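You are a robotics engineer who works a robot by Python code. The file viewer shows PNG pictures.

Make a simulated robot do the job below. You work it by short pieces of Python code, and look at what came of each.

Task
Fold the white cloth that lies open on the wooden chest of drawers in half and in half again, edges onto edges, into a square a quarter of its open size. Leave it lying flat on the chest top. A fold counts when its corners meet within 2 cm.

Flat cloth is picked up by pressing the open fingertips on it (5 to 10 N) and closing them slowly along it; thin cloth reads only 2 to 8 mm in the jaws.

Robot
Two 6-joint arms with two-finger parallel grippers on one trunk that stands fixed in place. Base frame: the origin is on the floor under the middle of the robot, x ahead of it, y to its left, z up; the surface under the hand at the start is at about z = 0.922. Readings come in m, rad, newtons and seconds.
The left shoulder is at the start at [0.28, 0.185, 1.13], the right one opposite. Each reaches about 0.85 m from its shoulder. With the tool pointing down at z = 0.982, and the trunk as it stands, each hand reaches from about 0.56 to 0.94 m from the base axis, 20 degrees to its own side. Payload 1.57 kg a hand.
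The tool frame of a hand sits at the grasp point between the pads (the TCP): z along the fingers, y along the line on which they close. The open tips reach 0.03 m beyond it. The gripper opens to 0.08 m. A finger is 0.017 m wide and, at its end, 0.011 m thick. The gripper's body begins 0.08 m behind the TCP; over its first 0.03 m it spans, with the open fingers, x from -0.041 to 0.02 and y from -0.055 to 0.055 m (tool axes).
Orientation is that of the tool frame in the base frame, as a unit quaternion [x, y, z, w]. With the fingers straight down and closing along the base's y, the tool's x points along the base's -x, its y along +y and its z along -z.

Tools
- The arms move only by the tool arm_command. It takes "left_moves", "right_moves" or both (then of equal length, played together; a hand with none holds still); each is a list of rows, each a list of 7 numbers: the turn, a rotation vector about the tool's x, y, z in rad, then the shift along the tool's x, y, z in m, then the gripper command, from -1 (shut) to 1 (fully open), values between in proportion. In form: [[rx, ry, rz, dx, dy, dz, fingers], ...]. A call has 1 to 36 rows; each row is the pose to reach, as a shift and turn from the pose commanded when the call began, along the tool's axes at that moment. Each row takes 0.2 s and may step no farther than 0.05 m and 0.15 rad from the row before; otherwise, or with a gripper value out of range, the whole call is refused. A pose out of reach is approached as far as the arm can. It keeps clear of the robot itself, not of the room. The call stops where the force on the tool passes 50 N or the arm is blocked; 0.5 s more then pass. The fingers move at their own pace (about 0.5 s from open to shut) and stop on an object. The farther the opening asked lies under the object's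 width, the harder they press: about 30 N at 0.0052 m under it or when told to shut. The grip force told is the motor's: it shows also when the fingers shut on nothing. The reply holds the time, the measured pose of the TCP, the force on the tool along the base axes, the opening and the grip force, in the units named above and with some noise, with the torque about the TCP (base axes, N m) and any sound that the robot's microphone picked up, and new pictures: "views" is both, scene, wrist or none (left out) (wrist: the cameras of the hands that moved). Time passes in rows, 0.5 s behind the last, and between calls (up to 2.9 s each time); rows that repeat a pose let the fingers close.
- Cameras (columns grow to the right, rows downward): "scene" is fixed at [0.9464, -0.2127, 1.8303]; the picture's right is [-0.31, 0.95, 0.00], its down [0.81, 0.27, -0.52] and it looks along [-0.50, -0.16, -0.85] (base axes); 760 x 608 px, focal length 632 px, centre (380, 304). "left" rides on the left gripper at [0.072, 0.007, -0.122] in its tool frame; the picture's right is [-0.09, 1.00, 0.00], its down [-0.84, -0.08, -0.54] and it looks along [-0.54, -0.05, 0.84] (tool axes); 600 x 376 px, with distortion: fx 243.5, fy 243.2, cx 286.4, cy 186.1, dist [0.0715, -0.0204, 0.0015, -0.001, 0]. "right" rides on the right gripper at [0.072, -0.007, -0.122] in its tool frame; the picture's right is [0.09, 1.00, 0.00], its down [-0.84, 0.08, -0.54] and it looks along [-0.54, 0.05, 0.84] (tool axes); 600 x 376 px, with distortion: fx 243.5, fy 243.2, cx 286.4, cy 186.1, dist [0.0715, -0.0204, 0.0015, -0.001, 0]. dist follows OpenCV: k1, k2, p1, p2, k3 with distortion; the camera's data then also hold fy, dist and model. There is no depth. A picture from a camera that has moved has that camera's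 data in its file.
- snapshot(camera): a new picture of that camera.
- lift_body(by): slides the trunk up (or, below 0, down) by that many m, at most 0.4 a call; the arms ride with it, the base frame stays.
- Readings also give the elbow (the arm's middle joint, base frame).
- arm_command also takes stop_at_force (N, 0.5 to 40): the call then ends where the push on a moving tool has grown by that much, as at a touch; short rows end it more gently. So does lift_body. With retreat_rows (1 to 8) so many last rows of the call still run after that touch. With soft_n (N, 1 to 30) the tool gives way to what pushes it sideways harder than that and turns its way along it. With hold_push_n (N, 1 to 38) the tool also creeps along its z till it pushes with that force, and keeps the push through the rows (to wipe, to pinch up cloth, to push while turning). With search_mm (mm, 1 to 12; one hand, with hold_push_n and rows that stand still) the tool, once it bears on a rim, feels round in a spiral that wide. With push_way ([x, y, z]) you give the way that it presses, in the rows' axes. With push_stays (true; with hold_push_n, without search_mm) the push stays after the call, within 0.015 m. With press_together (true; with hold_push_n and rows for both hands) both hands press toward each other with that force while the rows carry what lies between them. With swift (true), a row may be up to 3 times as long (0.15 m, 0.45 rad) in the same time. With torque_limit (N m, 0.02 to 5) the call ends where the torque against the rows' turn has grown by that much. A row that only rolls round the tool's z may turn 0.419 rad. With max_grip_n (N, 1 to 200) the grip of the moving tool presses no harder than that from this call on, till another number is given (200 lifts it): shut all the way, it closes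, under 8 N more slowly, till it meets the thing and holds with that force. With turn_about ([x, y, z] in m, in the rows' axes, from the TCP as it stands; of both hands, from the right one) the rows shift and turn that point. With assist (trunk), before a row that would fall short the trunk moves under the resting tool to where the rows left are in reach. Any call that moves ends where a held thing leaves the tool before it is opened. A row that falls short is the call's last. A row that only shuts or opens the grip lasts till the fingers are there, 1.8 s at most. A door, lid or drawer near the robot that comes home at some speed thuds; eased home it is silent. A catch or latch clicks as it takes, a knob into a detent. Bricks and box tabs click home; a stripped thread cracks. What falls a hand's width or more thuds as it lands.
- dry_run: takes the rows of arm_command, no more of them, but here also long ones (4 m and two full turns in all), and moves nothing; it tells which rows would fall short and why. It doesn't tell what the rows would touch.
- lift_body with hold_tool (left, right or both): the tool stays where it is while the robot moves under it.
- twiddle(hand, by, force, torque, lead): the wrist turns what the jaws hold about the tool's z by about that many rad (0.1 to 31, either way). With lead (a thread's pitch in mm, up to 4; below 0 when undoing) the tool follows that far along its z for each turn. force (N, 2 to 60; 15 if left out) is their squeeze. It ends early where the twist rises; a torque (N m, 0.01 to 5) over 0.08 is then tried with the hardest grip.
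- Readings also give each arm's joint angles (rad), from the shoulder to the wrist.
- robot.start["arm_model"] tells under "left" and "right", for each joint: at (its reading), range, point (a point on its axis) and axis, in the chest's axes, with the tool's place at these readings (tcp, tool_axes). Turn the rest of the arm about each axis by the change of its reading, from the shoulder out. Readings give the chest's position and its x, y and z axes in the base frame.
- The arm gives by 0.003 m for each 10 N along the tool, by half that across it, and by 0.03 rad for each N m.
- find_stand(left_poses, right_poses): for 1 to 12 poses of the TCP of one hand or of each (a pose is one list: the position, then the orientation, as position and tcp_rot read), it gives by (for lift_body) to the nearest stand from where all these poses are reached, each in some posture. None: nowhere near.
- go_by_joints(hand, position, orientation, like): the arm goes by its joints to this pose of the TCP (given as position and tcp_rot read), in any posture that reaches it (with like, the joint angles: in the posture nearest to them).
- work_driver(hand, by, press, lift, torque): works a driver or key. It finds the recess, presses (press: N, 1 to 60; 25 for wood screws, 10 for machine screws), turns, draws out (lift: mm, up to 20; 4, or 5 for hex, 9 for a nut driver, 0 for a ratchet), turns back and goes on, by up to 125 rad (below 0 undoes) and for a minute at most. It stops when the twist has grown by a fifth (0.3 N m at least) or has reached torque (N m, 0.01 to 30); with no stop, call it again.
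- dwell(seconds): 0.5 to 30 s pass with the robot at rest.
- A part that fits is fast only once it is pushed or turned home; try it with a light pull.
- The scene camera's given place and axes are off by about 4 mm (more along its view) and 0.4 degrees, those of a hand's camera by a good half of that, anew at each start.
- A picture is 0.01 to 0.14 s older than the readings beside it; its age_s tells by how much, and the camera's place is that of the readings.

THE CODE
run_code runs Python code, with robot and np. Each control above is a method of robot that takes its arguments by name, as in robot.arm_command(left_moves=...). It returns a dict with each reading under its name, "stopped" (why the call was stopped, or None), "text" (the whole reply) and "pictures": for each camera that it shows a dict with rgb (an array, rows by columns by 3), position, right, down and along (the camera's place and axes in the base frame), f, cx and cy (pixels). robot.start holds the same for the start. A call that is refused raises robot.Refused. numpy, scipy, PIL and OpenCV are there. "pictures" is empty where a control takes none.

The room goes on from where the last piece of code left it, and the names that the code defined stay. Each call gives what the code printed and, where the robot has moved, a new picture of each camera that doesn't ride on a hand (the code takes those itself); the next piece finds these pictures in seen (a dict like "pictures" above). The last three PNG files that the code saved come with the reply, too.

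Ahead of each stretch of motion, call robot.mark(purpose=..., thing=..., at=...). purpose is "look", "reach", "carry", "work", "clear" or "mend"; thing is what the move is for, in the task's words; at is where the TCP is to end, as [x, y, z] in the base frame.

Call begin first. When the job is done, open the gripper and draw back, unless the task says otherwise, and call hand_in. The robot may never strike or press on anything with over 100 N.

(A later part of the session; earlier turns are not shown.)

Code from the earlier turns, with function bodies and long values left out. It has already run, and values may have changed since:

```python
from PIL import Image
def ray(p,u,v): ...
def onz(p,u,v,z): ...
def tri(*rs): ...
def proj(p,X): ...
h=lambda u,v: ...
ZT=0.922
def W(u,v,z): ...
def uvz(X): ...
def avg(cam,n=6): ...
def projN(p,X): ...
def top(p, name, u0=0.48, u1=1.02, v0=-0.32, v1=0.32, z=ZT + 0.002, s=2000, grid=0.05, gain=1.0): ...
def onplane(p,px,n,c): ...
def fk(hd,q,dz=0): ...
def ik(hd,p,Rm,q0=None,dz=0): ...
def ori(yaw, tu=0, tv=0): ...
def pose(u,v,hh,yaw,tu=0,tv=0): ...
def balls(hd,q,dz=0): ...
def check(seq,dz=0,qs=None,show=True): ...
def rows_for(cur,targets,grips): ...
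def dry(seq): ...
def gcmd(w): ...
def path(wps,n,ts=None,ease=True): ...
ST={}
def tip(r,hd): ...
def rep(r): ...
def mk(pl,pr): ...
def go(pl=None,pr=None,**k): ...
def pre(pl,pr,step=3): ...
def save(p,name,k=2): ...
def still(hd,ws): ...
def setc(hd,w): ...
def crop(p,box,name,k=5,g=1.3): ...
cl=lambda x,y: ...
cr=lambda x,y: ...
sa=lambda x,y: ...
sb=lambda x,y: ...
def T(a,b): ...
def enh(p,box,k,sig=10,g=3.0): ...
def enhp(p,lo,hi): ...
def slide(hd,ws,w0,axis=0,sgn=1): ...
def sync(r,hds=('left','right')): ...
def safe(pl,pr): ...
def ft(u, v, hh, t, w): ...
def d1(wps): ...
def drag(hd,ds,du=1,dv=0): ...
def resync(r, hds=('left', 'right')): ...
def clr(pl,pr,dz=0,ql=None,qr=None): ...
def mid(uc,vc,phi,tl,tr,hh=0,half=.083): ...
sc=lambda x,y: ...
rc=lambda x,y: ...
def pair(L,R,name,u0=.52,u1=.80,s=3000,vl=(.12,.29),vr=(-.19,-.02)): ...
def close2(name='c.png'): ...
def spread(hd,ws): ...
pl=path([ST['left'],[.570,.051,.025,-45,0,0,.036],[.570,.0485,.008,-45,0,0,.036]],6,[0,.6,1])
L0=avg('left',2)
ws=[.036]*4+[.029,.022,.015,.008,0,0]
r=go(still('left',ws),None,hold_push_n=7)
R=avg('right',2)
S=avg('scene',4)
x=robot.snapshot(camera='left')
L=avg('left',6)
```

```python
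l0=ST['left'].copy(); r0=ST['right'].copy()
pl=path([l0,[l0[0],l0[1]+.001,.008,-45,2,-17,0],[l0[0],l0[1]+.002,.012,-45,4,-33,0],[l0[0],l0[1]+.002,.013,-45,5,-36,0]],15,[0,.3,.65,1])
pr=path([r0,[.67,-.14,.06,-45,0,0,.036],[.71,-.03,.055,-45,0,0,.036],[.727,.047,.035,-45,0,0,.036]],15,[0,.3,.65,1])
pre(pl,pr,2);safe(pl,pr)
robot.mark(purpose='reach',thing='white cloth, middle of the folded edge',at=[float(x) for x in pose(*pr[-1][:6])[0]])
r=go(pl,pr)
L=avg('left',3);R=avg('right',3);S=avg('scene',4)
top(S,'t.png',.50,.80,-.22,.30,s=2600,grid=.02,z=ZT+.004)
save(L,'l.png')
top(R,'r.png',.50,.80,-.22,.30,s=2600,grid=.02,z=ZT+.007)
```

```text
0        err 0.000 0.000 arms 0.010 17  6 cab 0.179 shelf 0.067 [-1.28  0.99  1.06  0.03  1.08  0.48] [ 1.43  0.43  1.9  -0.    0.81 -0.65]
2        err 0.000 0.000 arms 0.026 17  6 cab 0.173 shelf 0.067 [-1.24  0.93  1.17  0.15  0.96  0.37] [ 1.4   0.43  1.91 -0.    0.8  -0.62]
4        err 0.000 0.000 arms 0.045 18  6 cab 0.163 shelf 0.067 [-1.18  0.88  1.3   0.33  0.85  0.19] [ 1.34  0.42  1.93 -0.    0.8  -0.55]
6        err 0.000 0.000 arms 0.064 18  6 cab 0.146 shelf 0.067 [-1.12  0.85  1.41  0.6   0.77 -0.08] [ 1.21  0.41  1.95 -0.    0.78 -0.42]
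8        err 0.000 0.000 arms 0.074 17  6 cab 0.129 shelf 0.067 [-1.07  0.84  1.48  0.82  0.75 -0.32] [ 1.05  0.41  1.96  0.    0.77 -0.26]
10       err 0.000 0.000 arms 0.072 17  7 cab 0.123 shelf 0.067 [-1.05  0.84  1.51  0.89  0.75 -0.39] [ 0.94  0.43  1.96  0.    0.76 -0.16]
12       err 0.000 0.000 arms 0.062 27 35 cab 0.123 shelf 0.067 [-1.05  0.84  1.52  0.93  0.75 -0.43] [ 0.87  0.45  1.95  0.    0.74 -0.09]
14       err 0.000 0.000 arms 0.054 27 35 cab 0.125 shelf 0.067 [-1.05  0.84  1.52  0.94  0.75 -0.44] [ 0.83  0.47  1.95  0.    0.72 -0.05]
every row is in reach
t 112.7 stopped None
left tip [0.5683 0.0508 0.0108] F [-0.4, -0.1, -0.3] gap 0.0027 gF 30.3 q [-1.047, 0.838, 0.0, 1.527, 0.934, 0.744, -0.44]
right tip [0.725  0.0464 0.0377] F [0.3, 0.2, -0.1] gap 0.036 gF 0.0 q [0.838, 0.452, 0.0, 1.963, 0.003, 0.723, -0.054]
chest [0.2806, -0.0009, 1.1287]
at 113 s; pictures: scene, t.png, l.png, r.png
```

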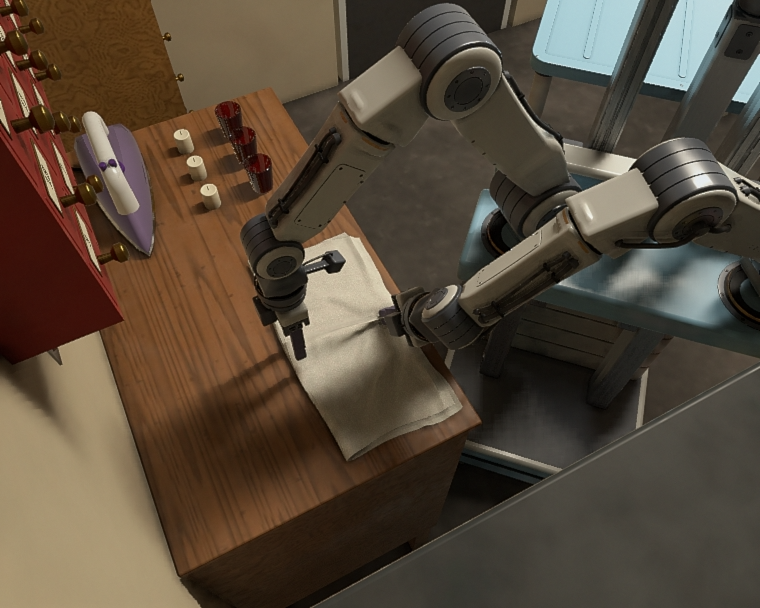

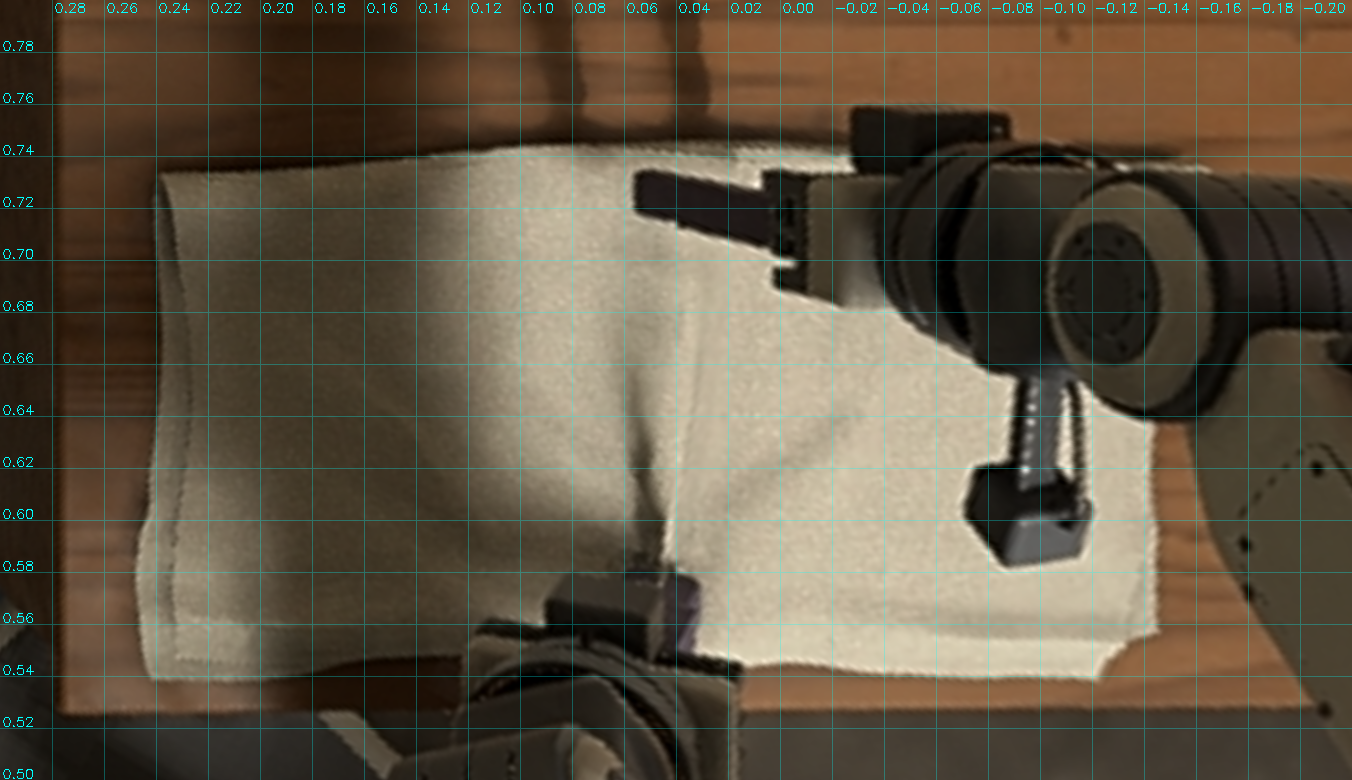

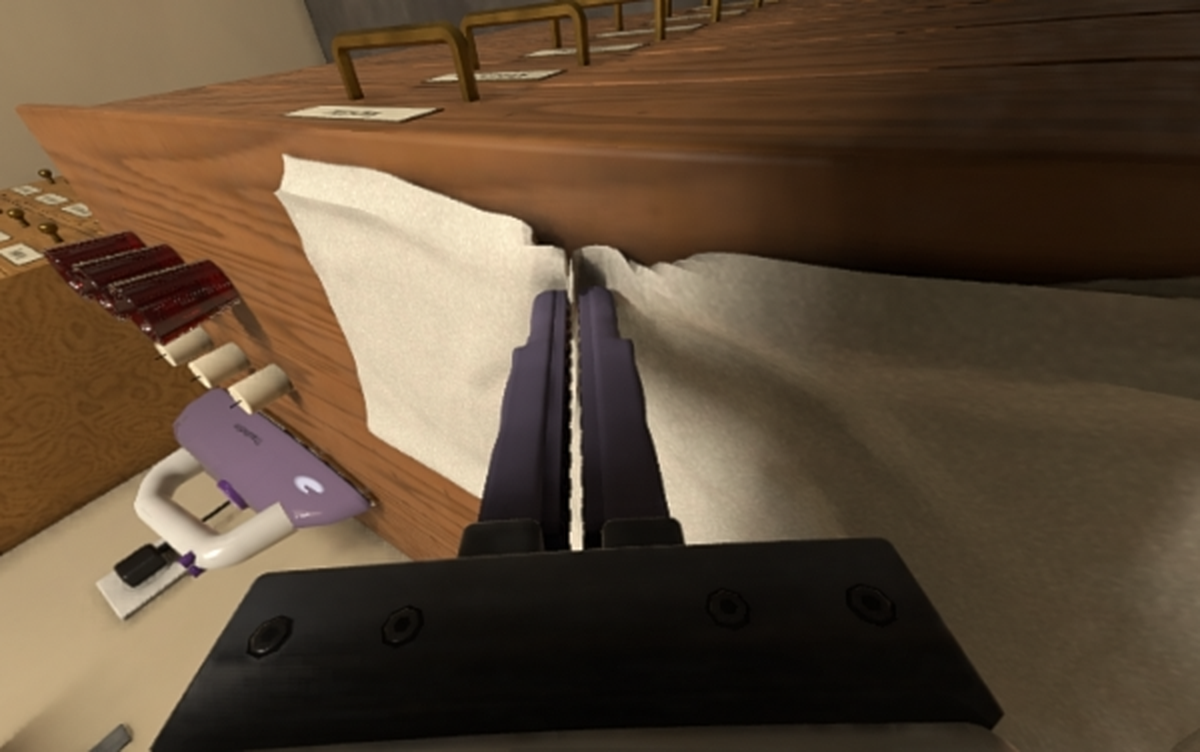

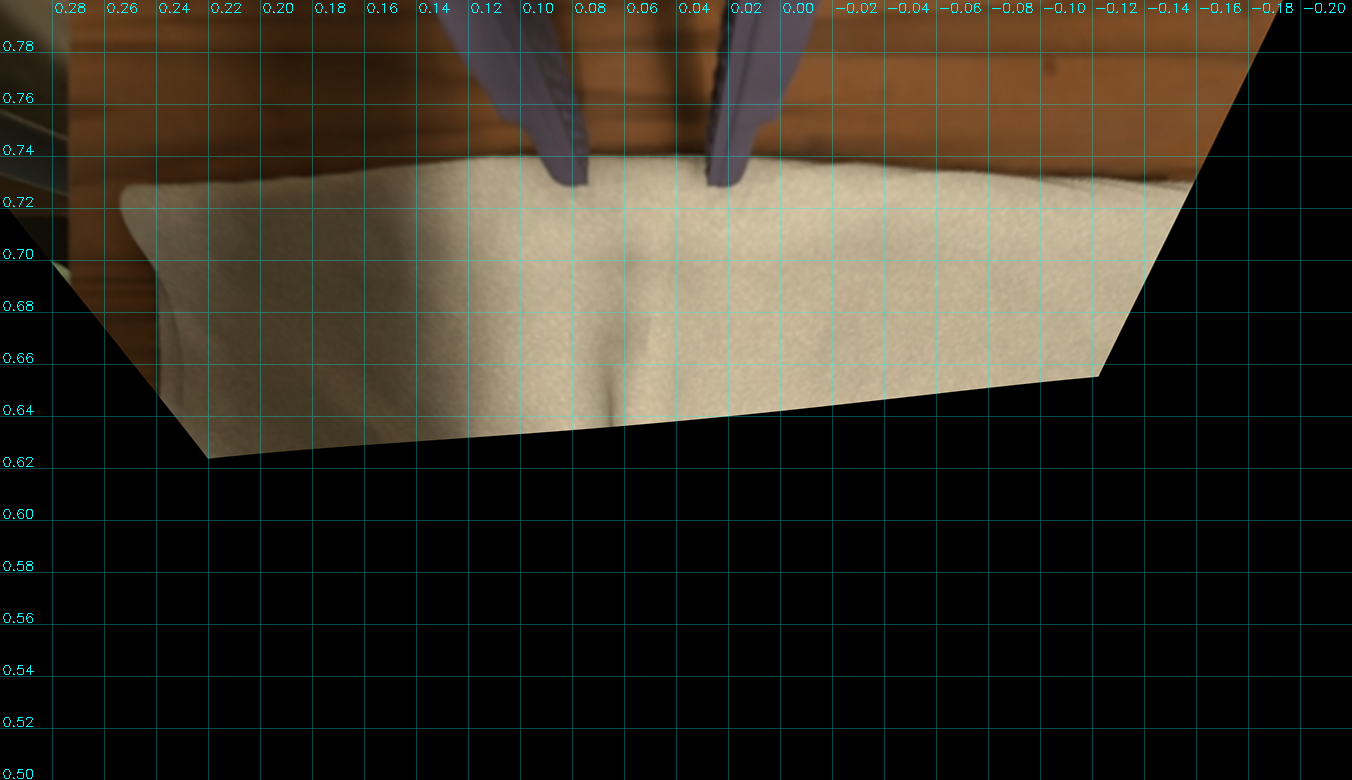

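```python
l0=ST['left'].copy(); r0=ST['right'].copy()
pl=path([l0,[l0[0],.050,.013,-45,4,-32,0],[l0[0],.049,.010,-45,2,-16,0],[l0[0],.0485,.007,-45,0,0,0]],14,[0,.35,.7,1])
pr=path([r0,[.705,-.035,.055,-45,0,0,.05],[.66,-.135,.055,-45,0,0,.07],[.635,-.172,.05,-45,0,0,.08]],14,[0,.35,.7,1])
pre(pl,pr,3);safe(pl,pr)
robot.mark(purpose='mend',thing='white cloth, let the single pinched layer down flat',at=[float(x) for x in pose(*pl[-1][:6])[0]])
r=go(pl,pr)
ws=[0]*3+[.008,.016,.024,.032,.040]
pl=still('left',ws); pl[3:,0]+=np.linspace(.0002,.001,5)
r=go(pl,None,hold_push_n=5);resync(r,['left'])
L=avg('left',3);R=avg('right',3);S=avg('scene',4)
top(S,'t.png',.50,.80,-.22,.30,s=2600,grid=.02,z=ZT+.004)
save(L,'l.png')
top(R,'r.png',.50,.80,-.22,.10,s=2600,grid=.02,z=ZT+.004)
```

```text
0        err 0.000 0.000 arms 0.058 27 35 cab 0.124 shelf 0.067 [-1.05  0.84  1.52  0.93  0.75 -0.44] [ 0.85  0.46  1.95  0.    0.73 -0.07]
3        err 0.000 0.000 arms 0.072 17  7 cab 0.126 shelf 0.067 [-1.06  0.84  1.5   0.87  0.75 -0.37] [ 0.97  0.42  1.96  0.    0.76 -0.18]
6        err 0.000 0.000 arms 0.065 18  6 cab 0.149 shelf 0.067 [-1.11  0.84  1.43  0.63  0.76 -0.11] [ 1.18  0.4   1.98 -0.    0.76 -0.39]
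9        err 0.000 0.000 arms 0.036 17  6 cab 0.180 shelf 0.067 [-1.21  0.9   1.24  0.24  0.9   0.29] [ 1.37  0.4   1.98 -0.    0.76 -0.58]
12       err 0.000 0.000 arms 0.010 17  6 cab 0.196 shelf 0.067 [-1.28  0.98  1.05  0.03  1.09  0.48] [ 1.44  0.41  1.98 -0.    0.75 -0.65]
13       err 0.000 0.000 arms 0.006 17  6 cab 0.198 shelf 0.067 [-1.29  1.    1.01  0.    1.13  0.51] [ 1.45  0.41  1.98 -0.    0.75 -0.66]
every row is in reach
t 116.1 stopped None
left tip [0.5685 0.0492 0.0057] F [-0.6, 0.2, -0.5] gap 0.0027 gF 29.8 q [-1.293, 1.002, 0.0, 1.016, 0.0, 1.124, 0.508]
right tip [ 0.6325 -0.1711  0.0514] F [0.8, 0.3, 0.6] gap 0.0787 gF 0.0 q [1.454, 0.403, 0.0, 1.99, 0.007, 0.75, -0.672]
chest [0.2806, -0.0009, 1.1287]
t 123.5 stopped None
left tip [0.5698 0.0492 0.0031] F [-0.4, -0.6, 3.3] gap 0.0394 gF 0.2 q [-1.293, 1.011, 0.0, 1.007, -0.002, 1.124, 0.51]
right tip [ 0.6326 -0.1709  0.0515] F [-0.6, 0.3, 0.2] gap 0.0787 gF 0.1 q [1.454, 0.403, 0.0, 1.99, 0.005, 0.75, -0.672]
chest [0.2805, -0.0009, 1.1287]
at 124 s; pictures: scene, t.png, l.png, r.png
```

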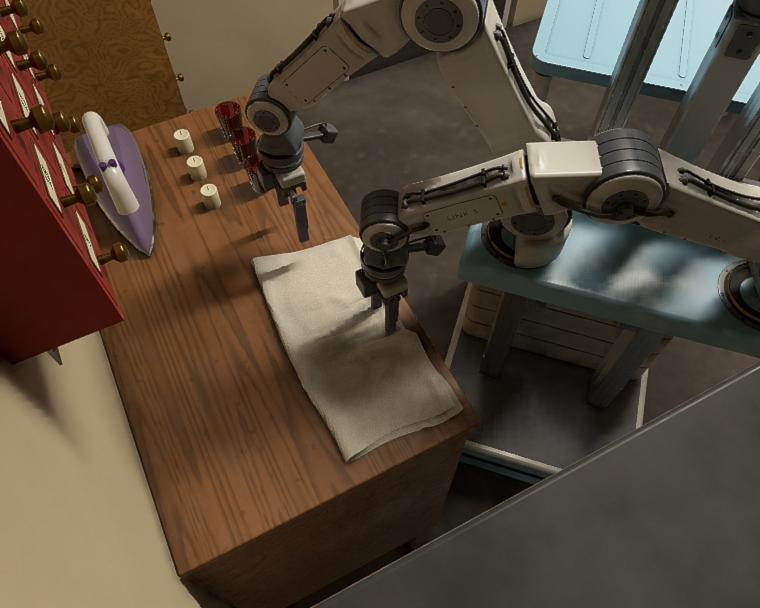

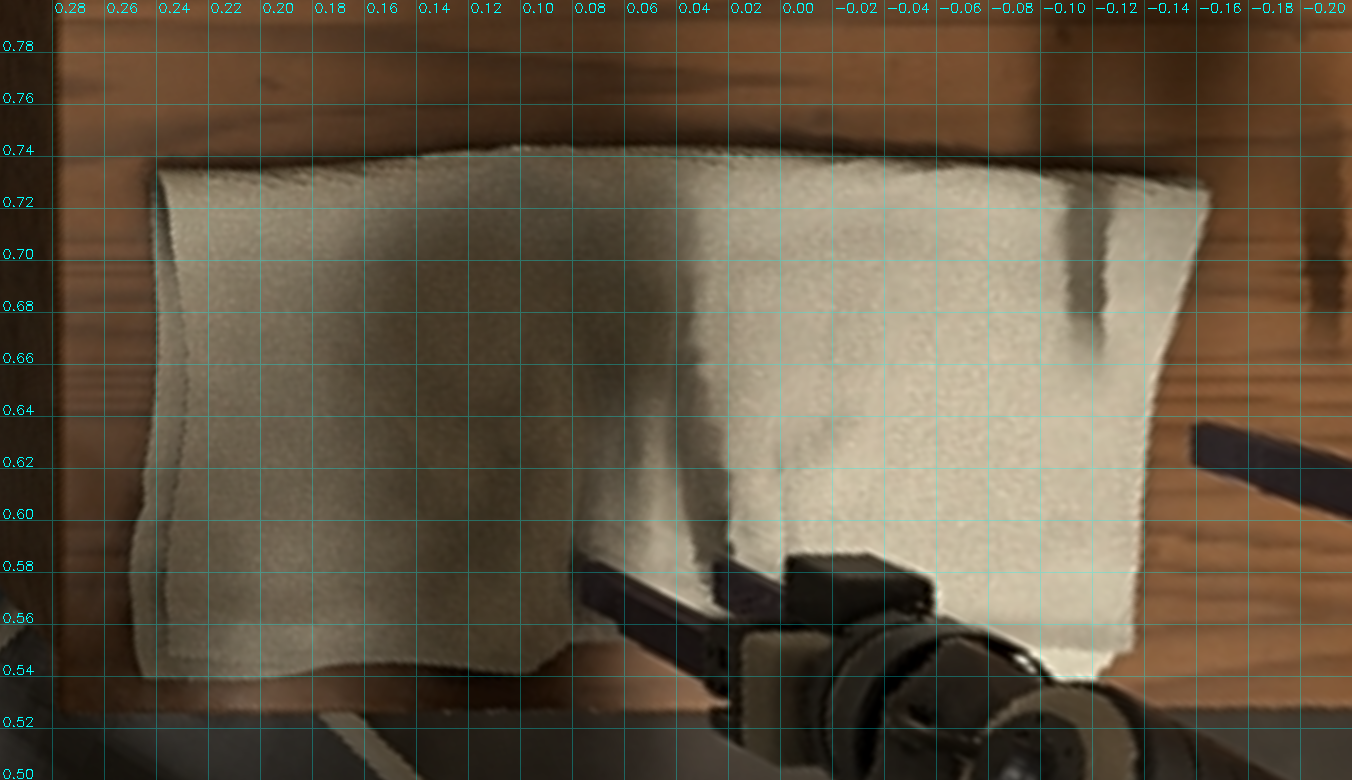

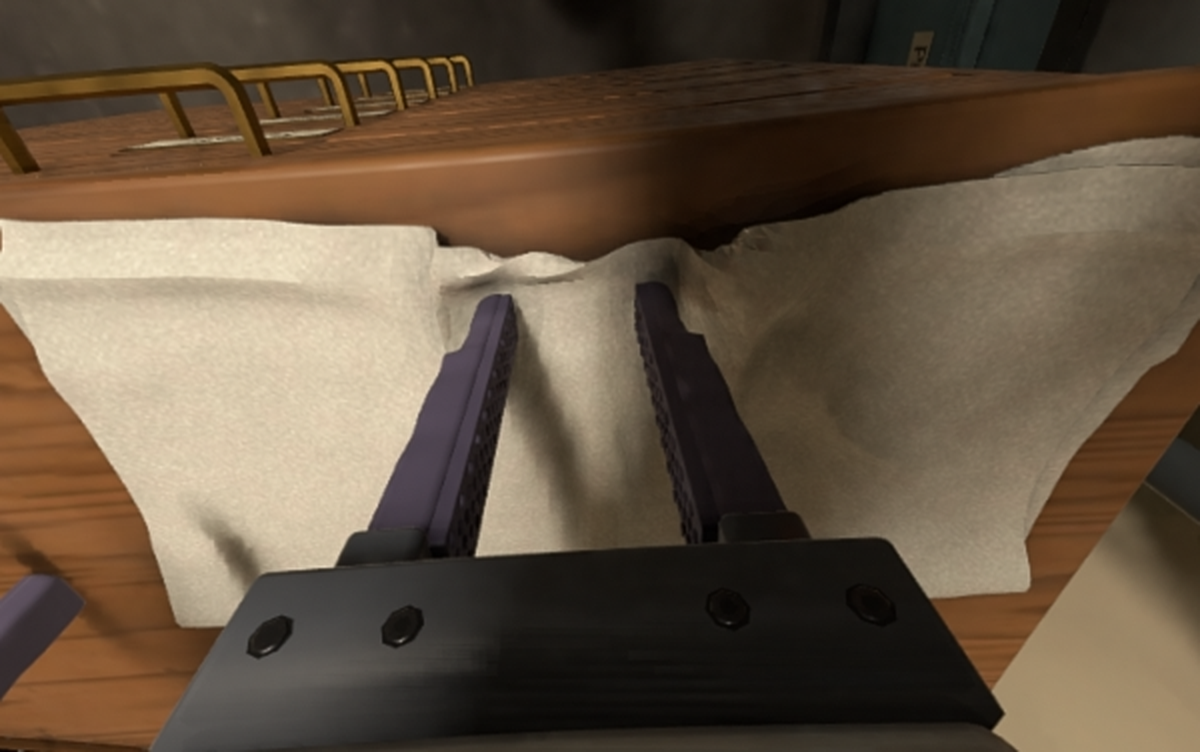

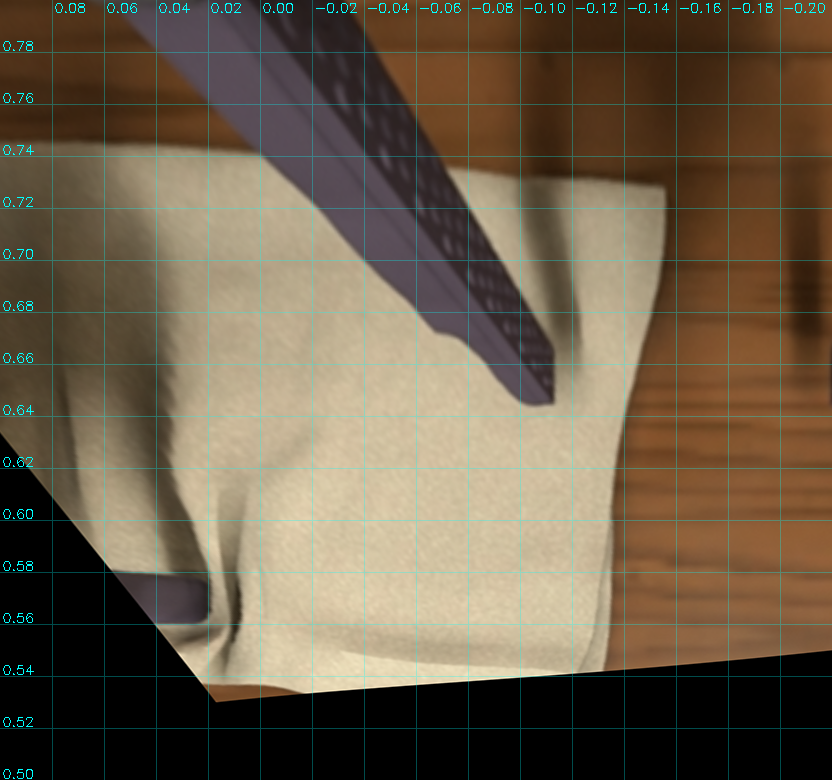

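```python
l0=ST['left'].copy(); r0=ST['right'].copy()
pl=path([l0,[.569,.055,.03,-45,1,0,.04],[.563,.15,.05,-45,6,-6,.034],[.559,.222,.04,-45,7,-3,.032],[.559,.226,.03,-45,6,0,.032]],17,[0,.15,.45,.75,1])
pr=path([r0,[.645,-.155,.055,-45,0,0,.07],[.69,-.03,.06,-45,0,0,.05],[.715,.14,.05,-45,0,0,.03],[.718,.220,.032,-45,0,0,.030]],17,[0,.15,.45,.75,1])
pre(pl,pr,2);safe(pl,pr)
robot.mark(purpose='reach',thing='white cloth, the two corners of the strip\'s left end',at=[float(x) for x in pose(*pl[-1][:6])[0]])
r=go(pl,pr)
L=avg('left',4);R=avg('right',4);S=avg('scene',4)
def pair2(name,s=5000):
    a=top(L,None,.51,.63,.16,.29,s=s,grid=.01,z=ZT+.003,gain=1.5);b=top(R,None,.66,.78,.16,.29,s=s,grid=.01,z=ZT+.005,gain=1.4)
    Image.fromarray(np.hstack([a,b])).save(name)
pair2('b.png');close2()
```

```text
0        err 0.000 0.000 arms 0.006 17  6 cab 0.197 shelf 0.067 [-1.29  1.    1.01 -0.    1.13  0.51] [ 1.44  0.41  1.98 -0.    0.75 -0.66]
2        err 0.000 0.000 arms 0.007 17  6 cab 0.190 shelf 0.067 [-1.29  0.96  1.03 -0.01  1.14  0.51] [ 1.41  0.4   1.98 -0.    0.76 -0.63]
4        err 0.000 0.000 arms 0.014 18  7 cab 0.176 shelf 0.067 [-1.26  0.87  1.17  0.    1.06  0.47] [ 1.33  0.38  2.   -0.    0.76 -0.54]
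6        err 0.000 0.000 arms 0.049 19  7 cab 0.152 shelf 0.067 [-1.14  0.72  1.44  0.07  0.87  0.31] [ 1.14  0.36  2.02 -0.    0.76 -0.35]
8        err 0.000 0.000 arms 0.069 19  8 cab 0.136 shelf 0.067 [-1.05  0.65  1.56  0.09  0.8   0.21] [ 0.91  0.36  2.03  0.    0.75 -0.13]
10       err 0.000 0.000 arms 0.063 27 35 cab 0.127 shelf 0.067 [-0.99  0.63  1.62  0.06  0.75  0.16] [0.67 0.4  1.99 0.   0.75 0.12]
12       err 0.000 0.000 arms 0.039 27 35 cab 0.129 shelf 0.067 [-0.99  0.64  1.63  0.02  0.75  0.19] [0.53 0.45 1.93 0.   0.76 0.26]
14       err 0.000 0.000 arms 0.029 26 35 cab 0.139 shelf 0.067 [-0.99  0.65  1.62 -0.01  0.76  0.22] [0.45 0.49 1.89 0.   0.76 0.34]
16       err 0.000 0.000 arms 0.025 26 35 cab 0.147 shelf 0.067 [-1.    0.66  1.61 -0.03  0.77  0.24] [0.41 0.52 1.87 0.   0.75 0.38]
every row is in reach
t 127.4 stopped None
left tip [0.5586 0.225  0.0291] F [0.2, 0.0, -0.6] gap 0.0317 gF 0.1 q [-1.004, 0.663, 0.0, 1.609, -0.031, 0.764, 0.241]
right tip [0.7155 0.2193 0.0343] F [0.1, 0.1, -0.1] gap 0.03 gF 0.0 q [0.405, 0.501, 0.0, 1.89, -0.009, 0.745, 0.389]
chest [0.2806, -0.0008, 1.1287]
at 127 s; pictures: scene, b.png, c.png
```

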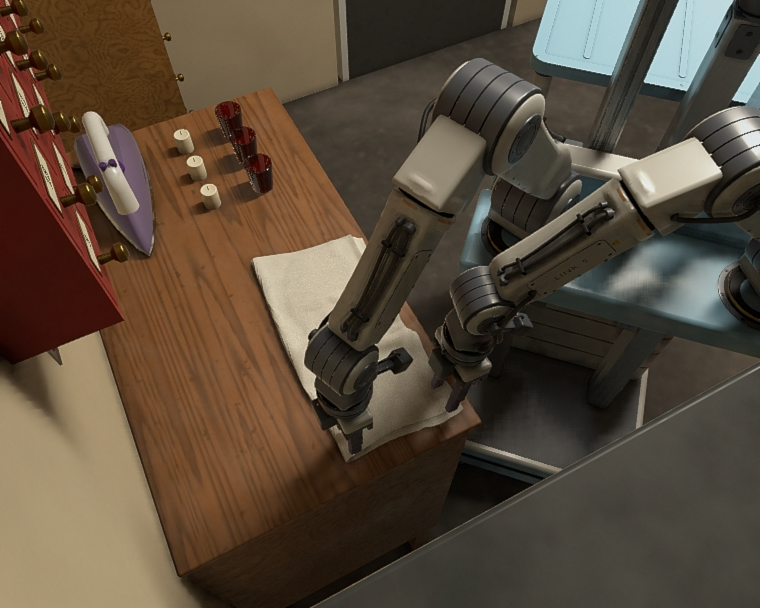

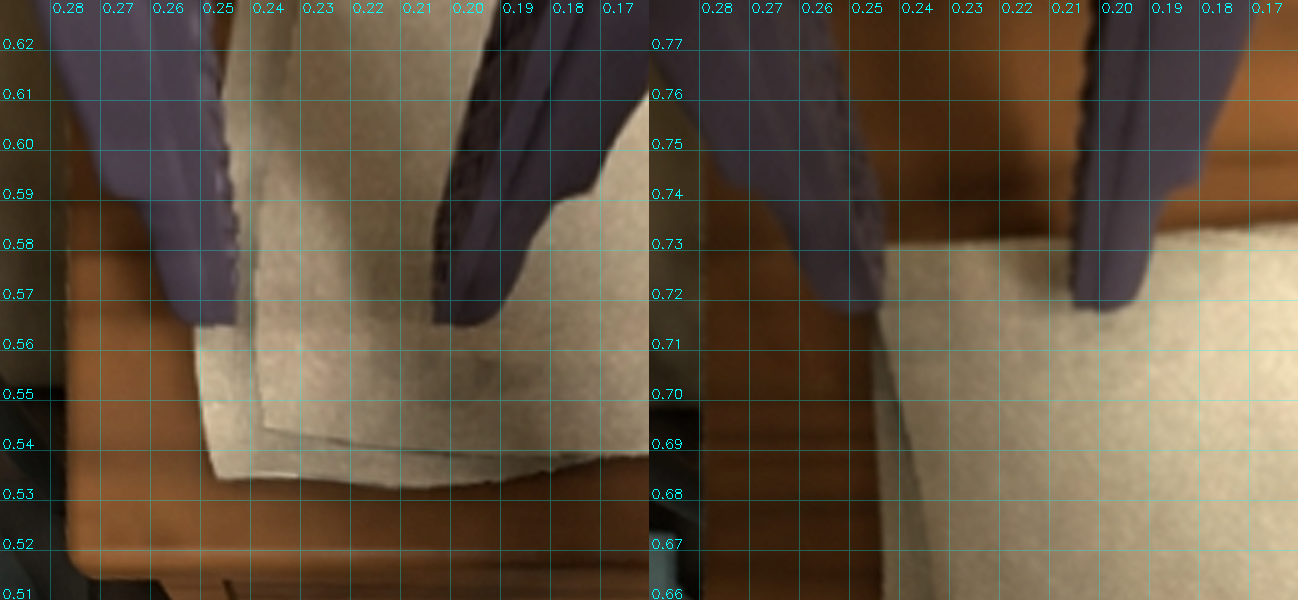

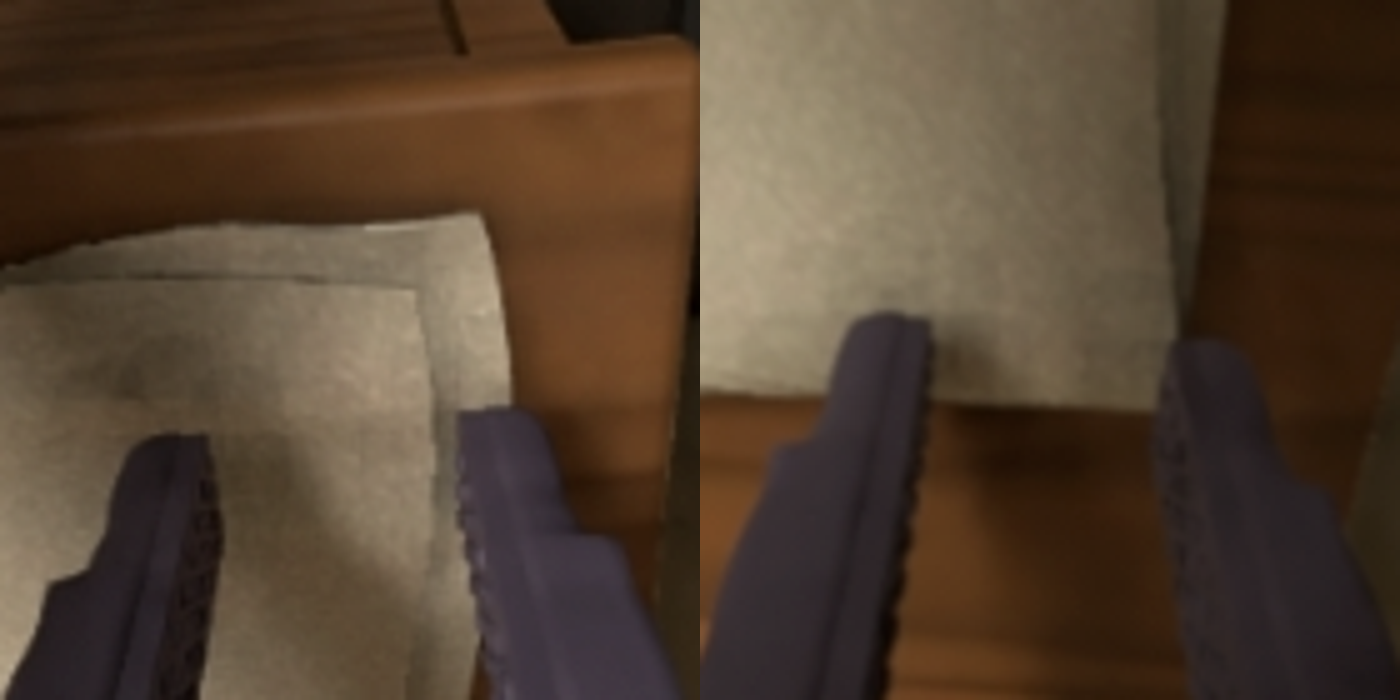

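```python
pl=path([ST['left'],[.560,.2265,.008,-45,6,-2,.032]],3)
pr=path([ST['right'],[.718,.220,.007,-45,0,0,.030]],3)
safe(pl,pr); r=go(pl,pr)
L=avg('left',2);R=avg('right',2);pair2('a.png')
def closing(hd,w0,n,shift):
    out=[ST[hd].copy() for _ in range(4)]
    for s in np.linspace(0,1,n+1)[1:]:
        x=ST[hd].copy(); x[1]+=shift*s; x[6]=w0*(1-s); out.append(x)
    return np.array(out+[out[-1]]*2)
pl,pr=closing('left',.032,8,-.005),closing('right',.030,8,-.005);safe(pl,pr)
robot.mark(purpose='work',thing='white cloth, pinch up both layers at the left end',at=[float(x) for x in pose(*pl[-1][:6])[0]])
r=go(pl,pr,hold_push_n=8);resync(r)
L=avg('left',3);R=avg('right',3);pair2('b.png');close2()
```

```text
t 128.5 stopped None
left tip [0.5593 0.2274 0.0078] F [-0.6, 1.1, 0.2] gap 0.0317 gF 0.1 q [-0.984, 0.698, 0.0, 1.634, 0.021, 0.698, 0.187]
right tip [0.7148 0.2202 0.0101] F [0.5, -0.2, 0.3] gap 0.03 gF 0.0 q [0.403, 0.552, 0.0, 1.908, -0.007, 0.677, 0.389]
chest [0.2806, -0.0009, 1.1287]
t 131.8 stopped None
left tip [0.5609 0.2227 0.0027] F [1.0, 1.3, 8.8] gap 0.003 gF 18.4 q [-0.993, 0.714, 0.0, 1.625, 0.016, 0.689, 0.195]
right tip [0.7147 0.217  0.0038] F [1.0, 2.0, 8.2] gap 0.002 gF 29.9 q [0.417, 0.562, 0.0, 1.923, 0.005, 0.644, 0.365]
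chest [0.2803, -0.0005, 1.1288]
at 132 s; pictures: scene, a.png, b.png, c.png
```

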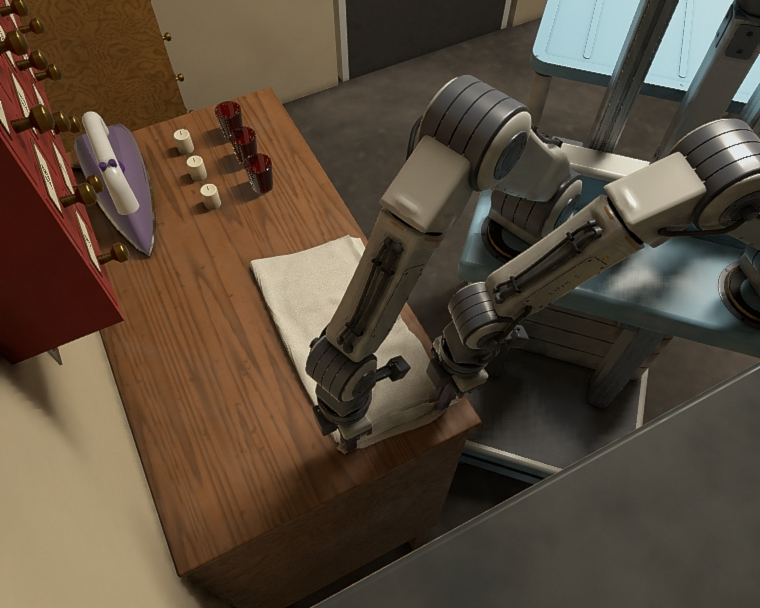

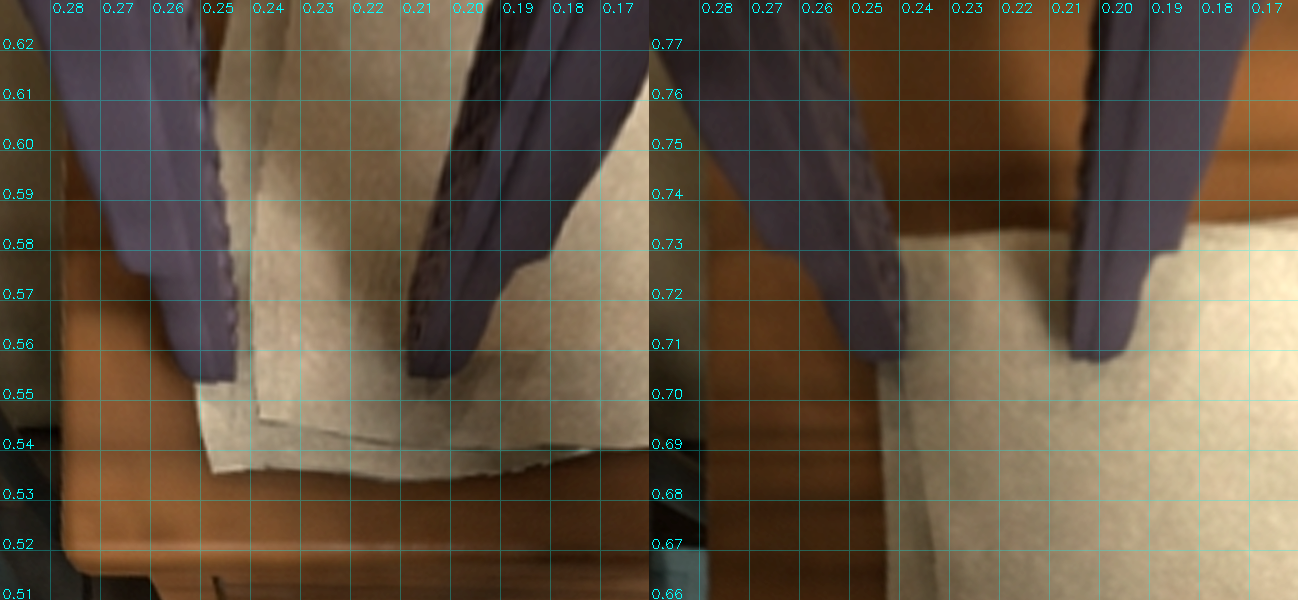

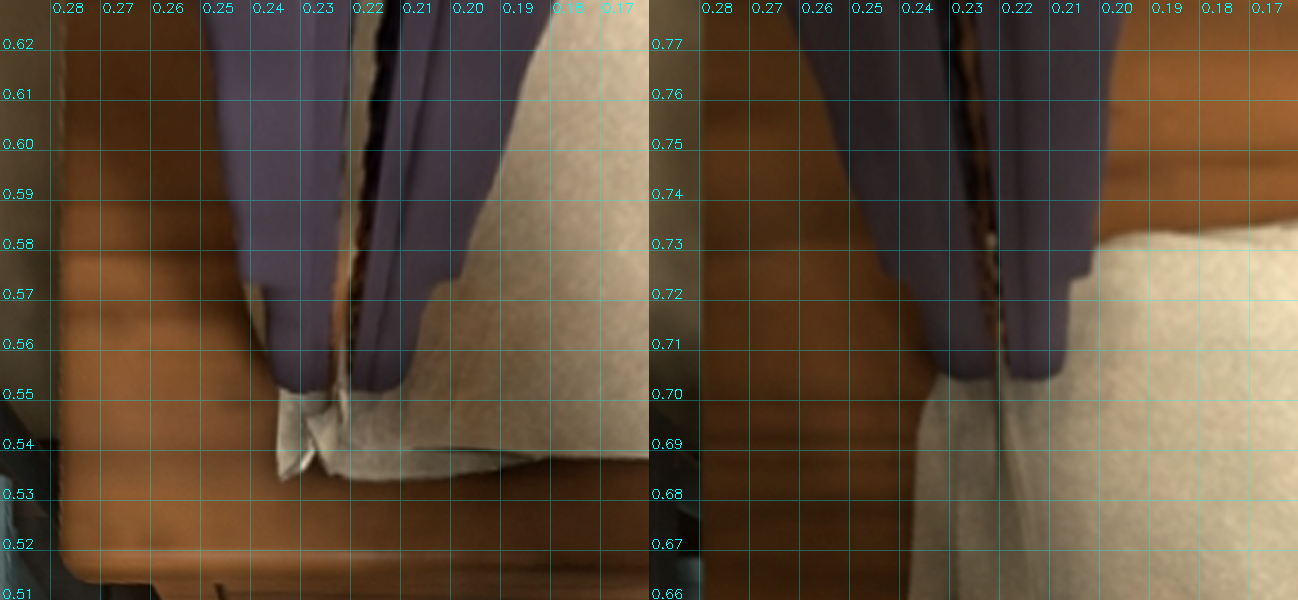

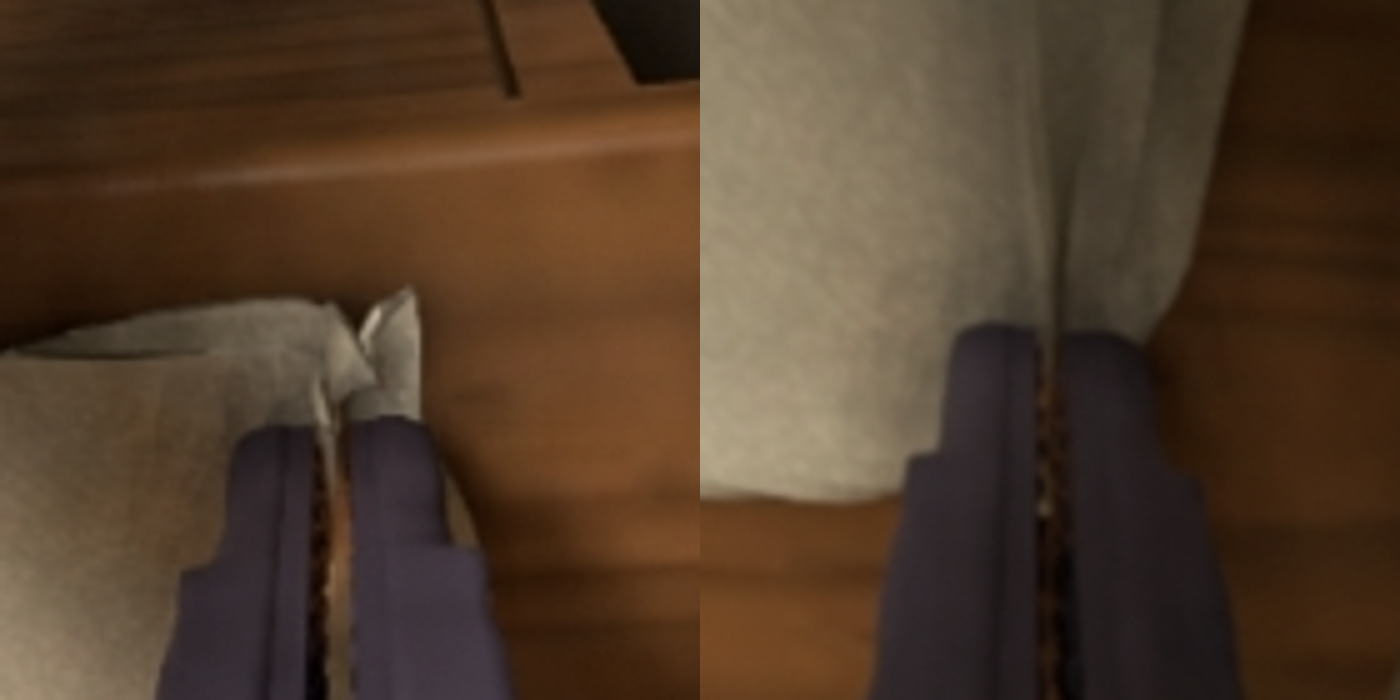

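```python
ST['left'][6]=0;ST['right'][6]=0
l0=ST['left'].copy(); r0=ST['right'].copy()
pl=path([l0,[l0[0]+.004,l0[1]-.008,.06,-45,10,-4,0]],6)
pr=path([r0,[r0[0]+.004,r0[1]-.008,.06,-45,0,2,0]],6)
safe(pl,pr)
robot.mark(purpose='work',thing='white cloth, second fold: lift the left end',at=[float(x) for x in pose(*pl[-1][:6])[0]])
r=go(pl,pr)
L=avg('left',3);R=avg('right',3);S=avg('scene',5);close2()
crop(S,(320,370,490,480),'s.png',7,1.8);save(L,'l.png')
```

```text
t 133.8 stopped None
left tip [0.5634 0.2126 0.0599] F [0.6, 0.0, 0.1] gap 0.003 gF 19.0 q [-1.002, 0.588, 0.0, 1.642, 0.044, 0.726, 0.187]
right tip [0.7176 0.2085 0.0571] F [-0.3, -0.1, -0.3] gap 0.002 gF 29.6 q [0.457, 0.449, 0.0, 1.887, 0.051, 0.791, 0.295]
chest [0.2806, -0.0009, 1.1287]
at 134 s; pictures: scene, c.png, s.png, l.png
```

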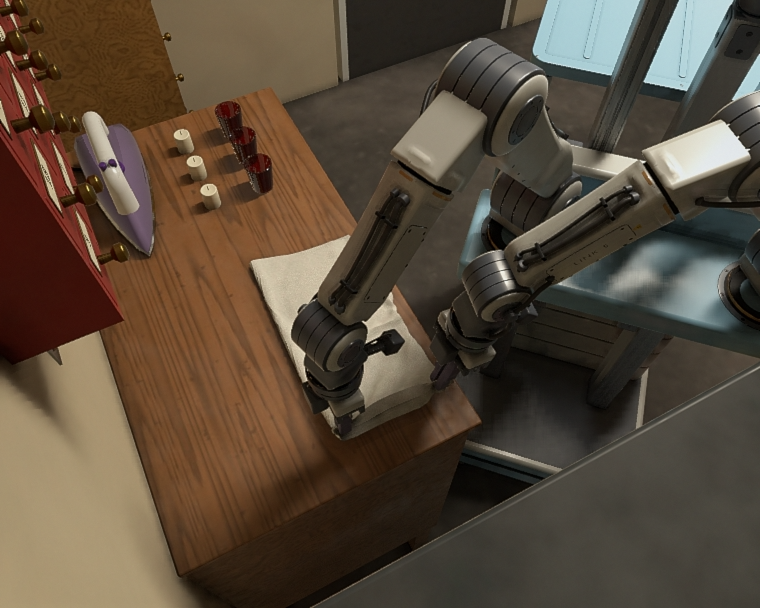

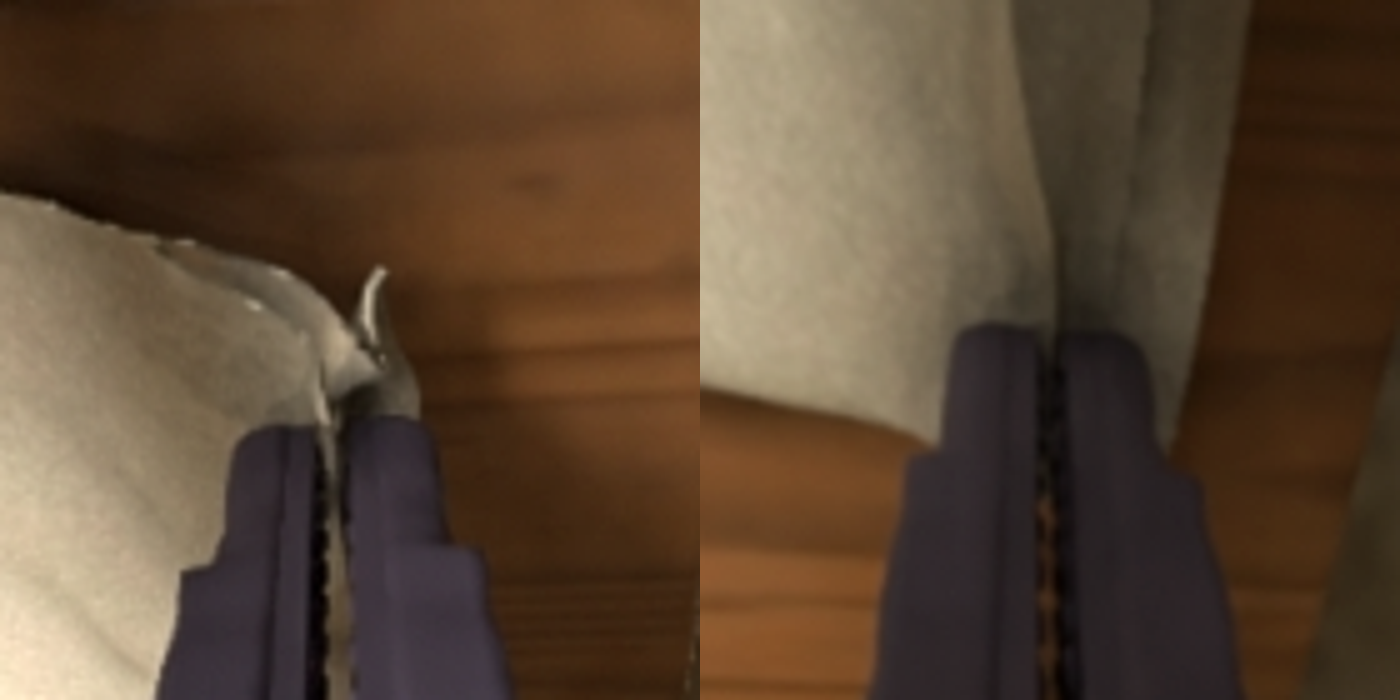

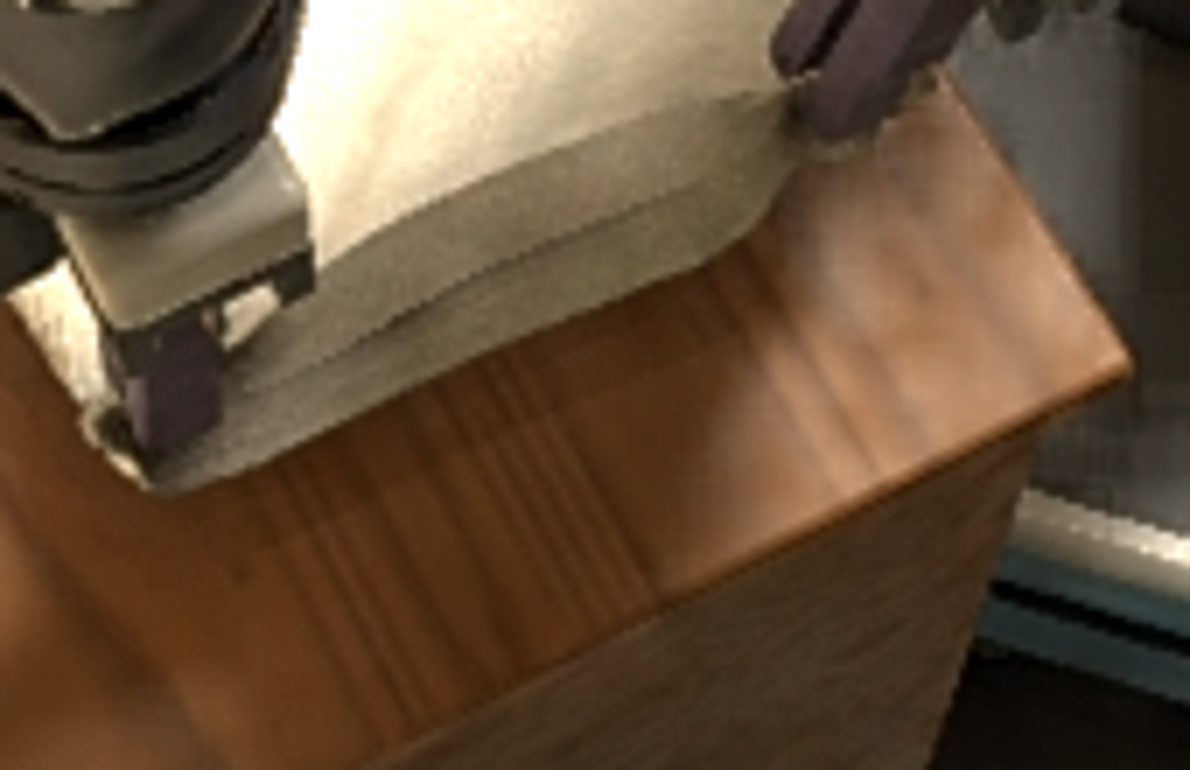

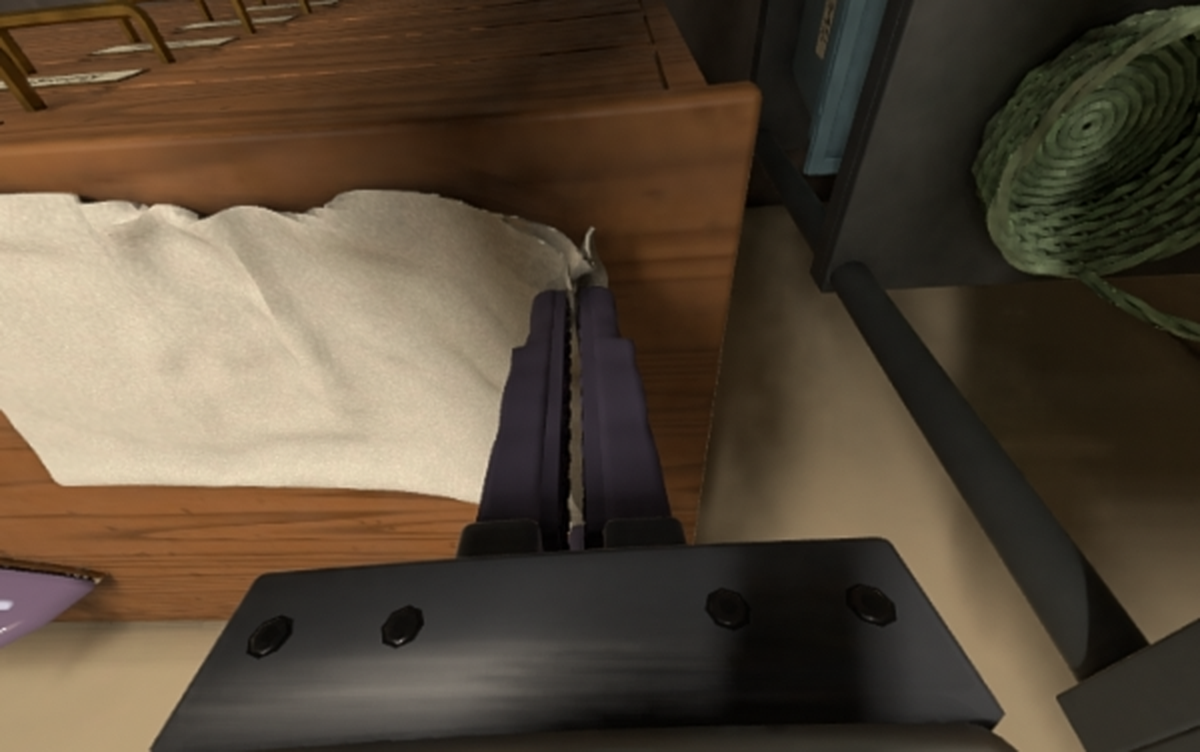

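```python
l0=ST['left'].copy(); r0=ST['right'].copy(); du=r0[0]-l0[0]; dv=r0[1]-l0[1]; print(du,dv)
pl=path([l0,[.574,.215,.22,-45,15,-10,0],[.582,.240,.405,-45,18,-15,0]],19,[0,.45,1])
pr=path([r0,[.574+du,.215+dv,.22,-45,3,14,0],[.582+du,.240+dv,.408,-45,5,28,0]],19,[0,.45,1])
pre(pl,pr,4);safe(pl,pr)
robot.mark(purpose='work',thing='white cloth, second fold: lift the left end',at=[float(x) for x in pose(*pl[-1][:6])[0]])
r=go(pl,pr)
L=avg('left',2);R=avg('right',2);S=avg('scene',2)
save(S,'s.png');save(L,'l.png');save(R,'r.png')
```

```text
0.153763233933231 -0.005699601145814165
0        err 0.000 0.000 arms 0.032 26 35 cab 0.121 shelf 0.067 [-0.99  0.57  1.64  0.06  0.74  0.17] [0.46 0.43 1.87 0.06 0.82 0.28]
4        err 0.000 0.000 arms 0.036 27 35 cab 0.101 shelf 0.067 [-0.97  0.47  1.59  0.1   0.85  0.12] [0.51 0.32 1.81 0.14 0.96 0.2 ]
8        err 0.000 0.000 arms 0.042 27 35 cab 0.099 shelf 0.067 [-0.94  0.38  1.42  0.15  1.05  0.1 ] [0.58 0.21 1.65 0.25 1.19 0.12]
12       err 0.000 0.000 arms 0.053 27 35 cab 0.096 shelf 0.067 [-0.9   0.37  1.14  0.19  1.32  0.09] [0.63 0.19 1.39 0.36 1.43 0.12]
16       err 0.000 0.000 arms 0.062 27 35 cab 0.094 shelf 0.067 [-0.85  0.46  0.76  0.23  1.59  0.11] [0.66 0.24 1.12 0.45 1.63 0.19]
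18       err 0.000 0.000 arms 0.065 27 35 cab 0.094 shelf 0.067 [-0.84  0.52  0.58  0.24  1.7   0.13] [0.66 0.26 1.03 0.48 1.68 0.22]
every row is in reach
t 138.1 stopped None
left tip [0.5807 0.2379 0.4038] F [0.2, -0.9, 0.1] gap 0.003 gF 18.6 q [-0.846, 0.508, 0.0, 0.606, 0.236, 1.691, 0.134]
right tip [0.7344 0.2297 0.4061] F [-0.3, 0.3, 1.1] gap 0.002 gF 29.6 q [0.668, 0.241, 0.0, 1.059, 0.476, 1.669, 0.204]
chest [0.2806, -0.0009, 1.1287]
at 140 s; pictures: scene, s.png, l.png, r.png
```

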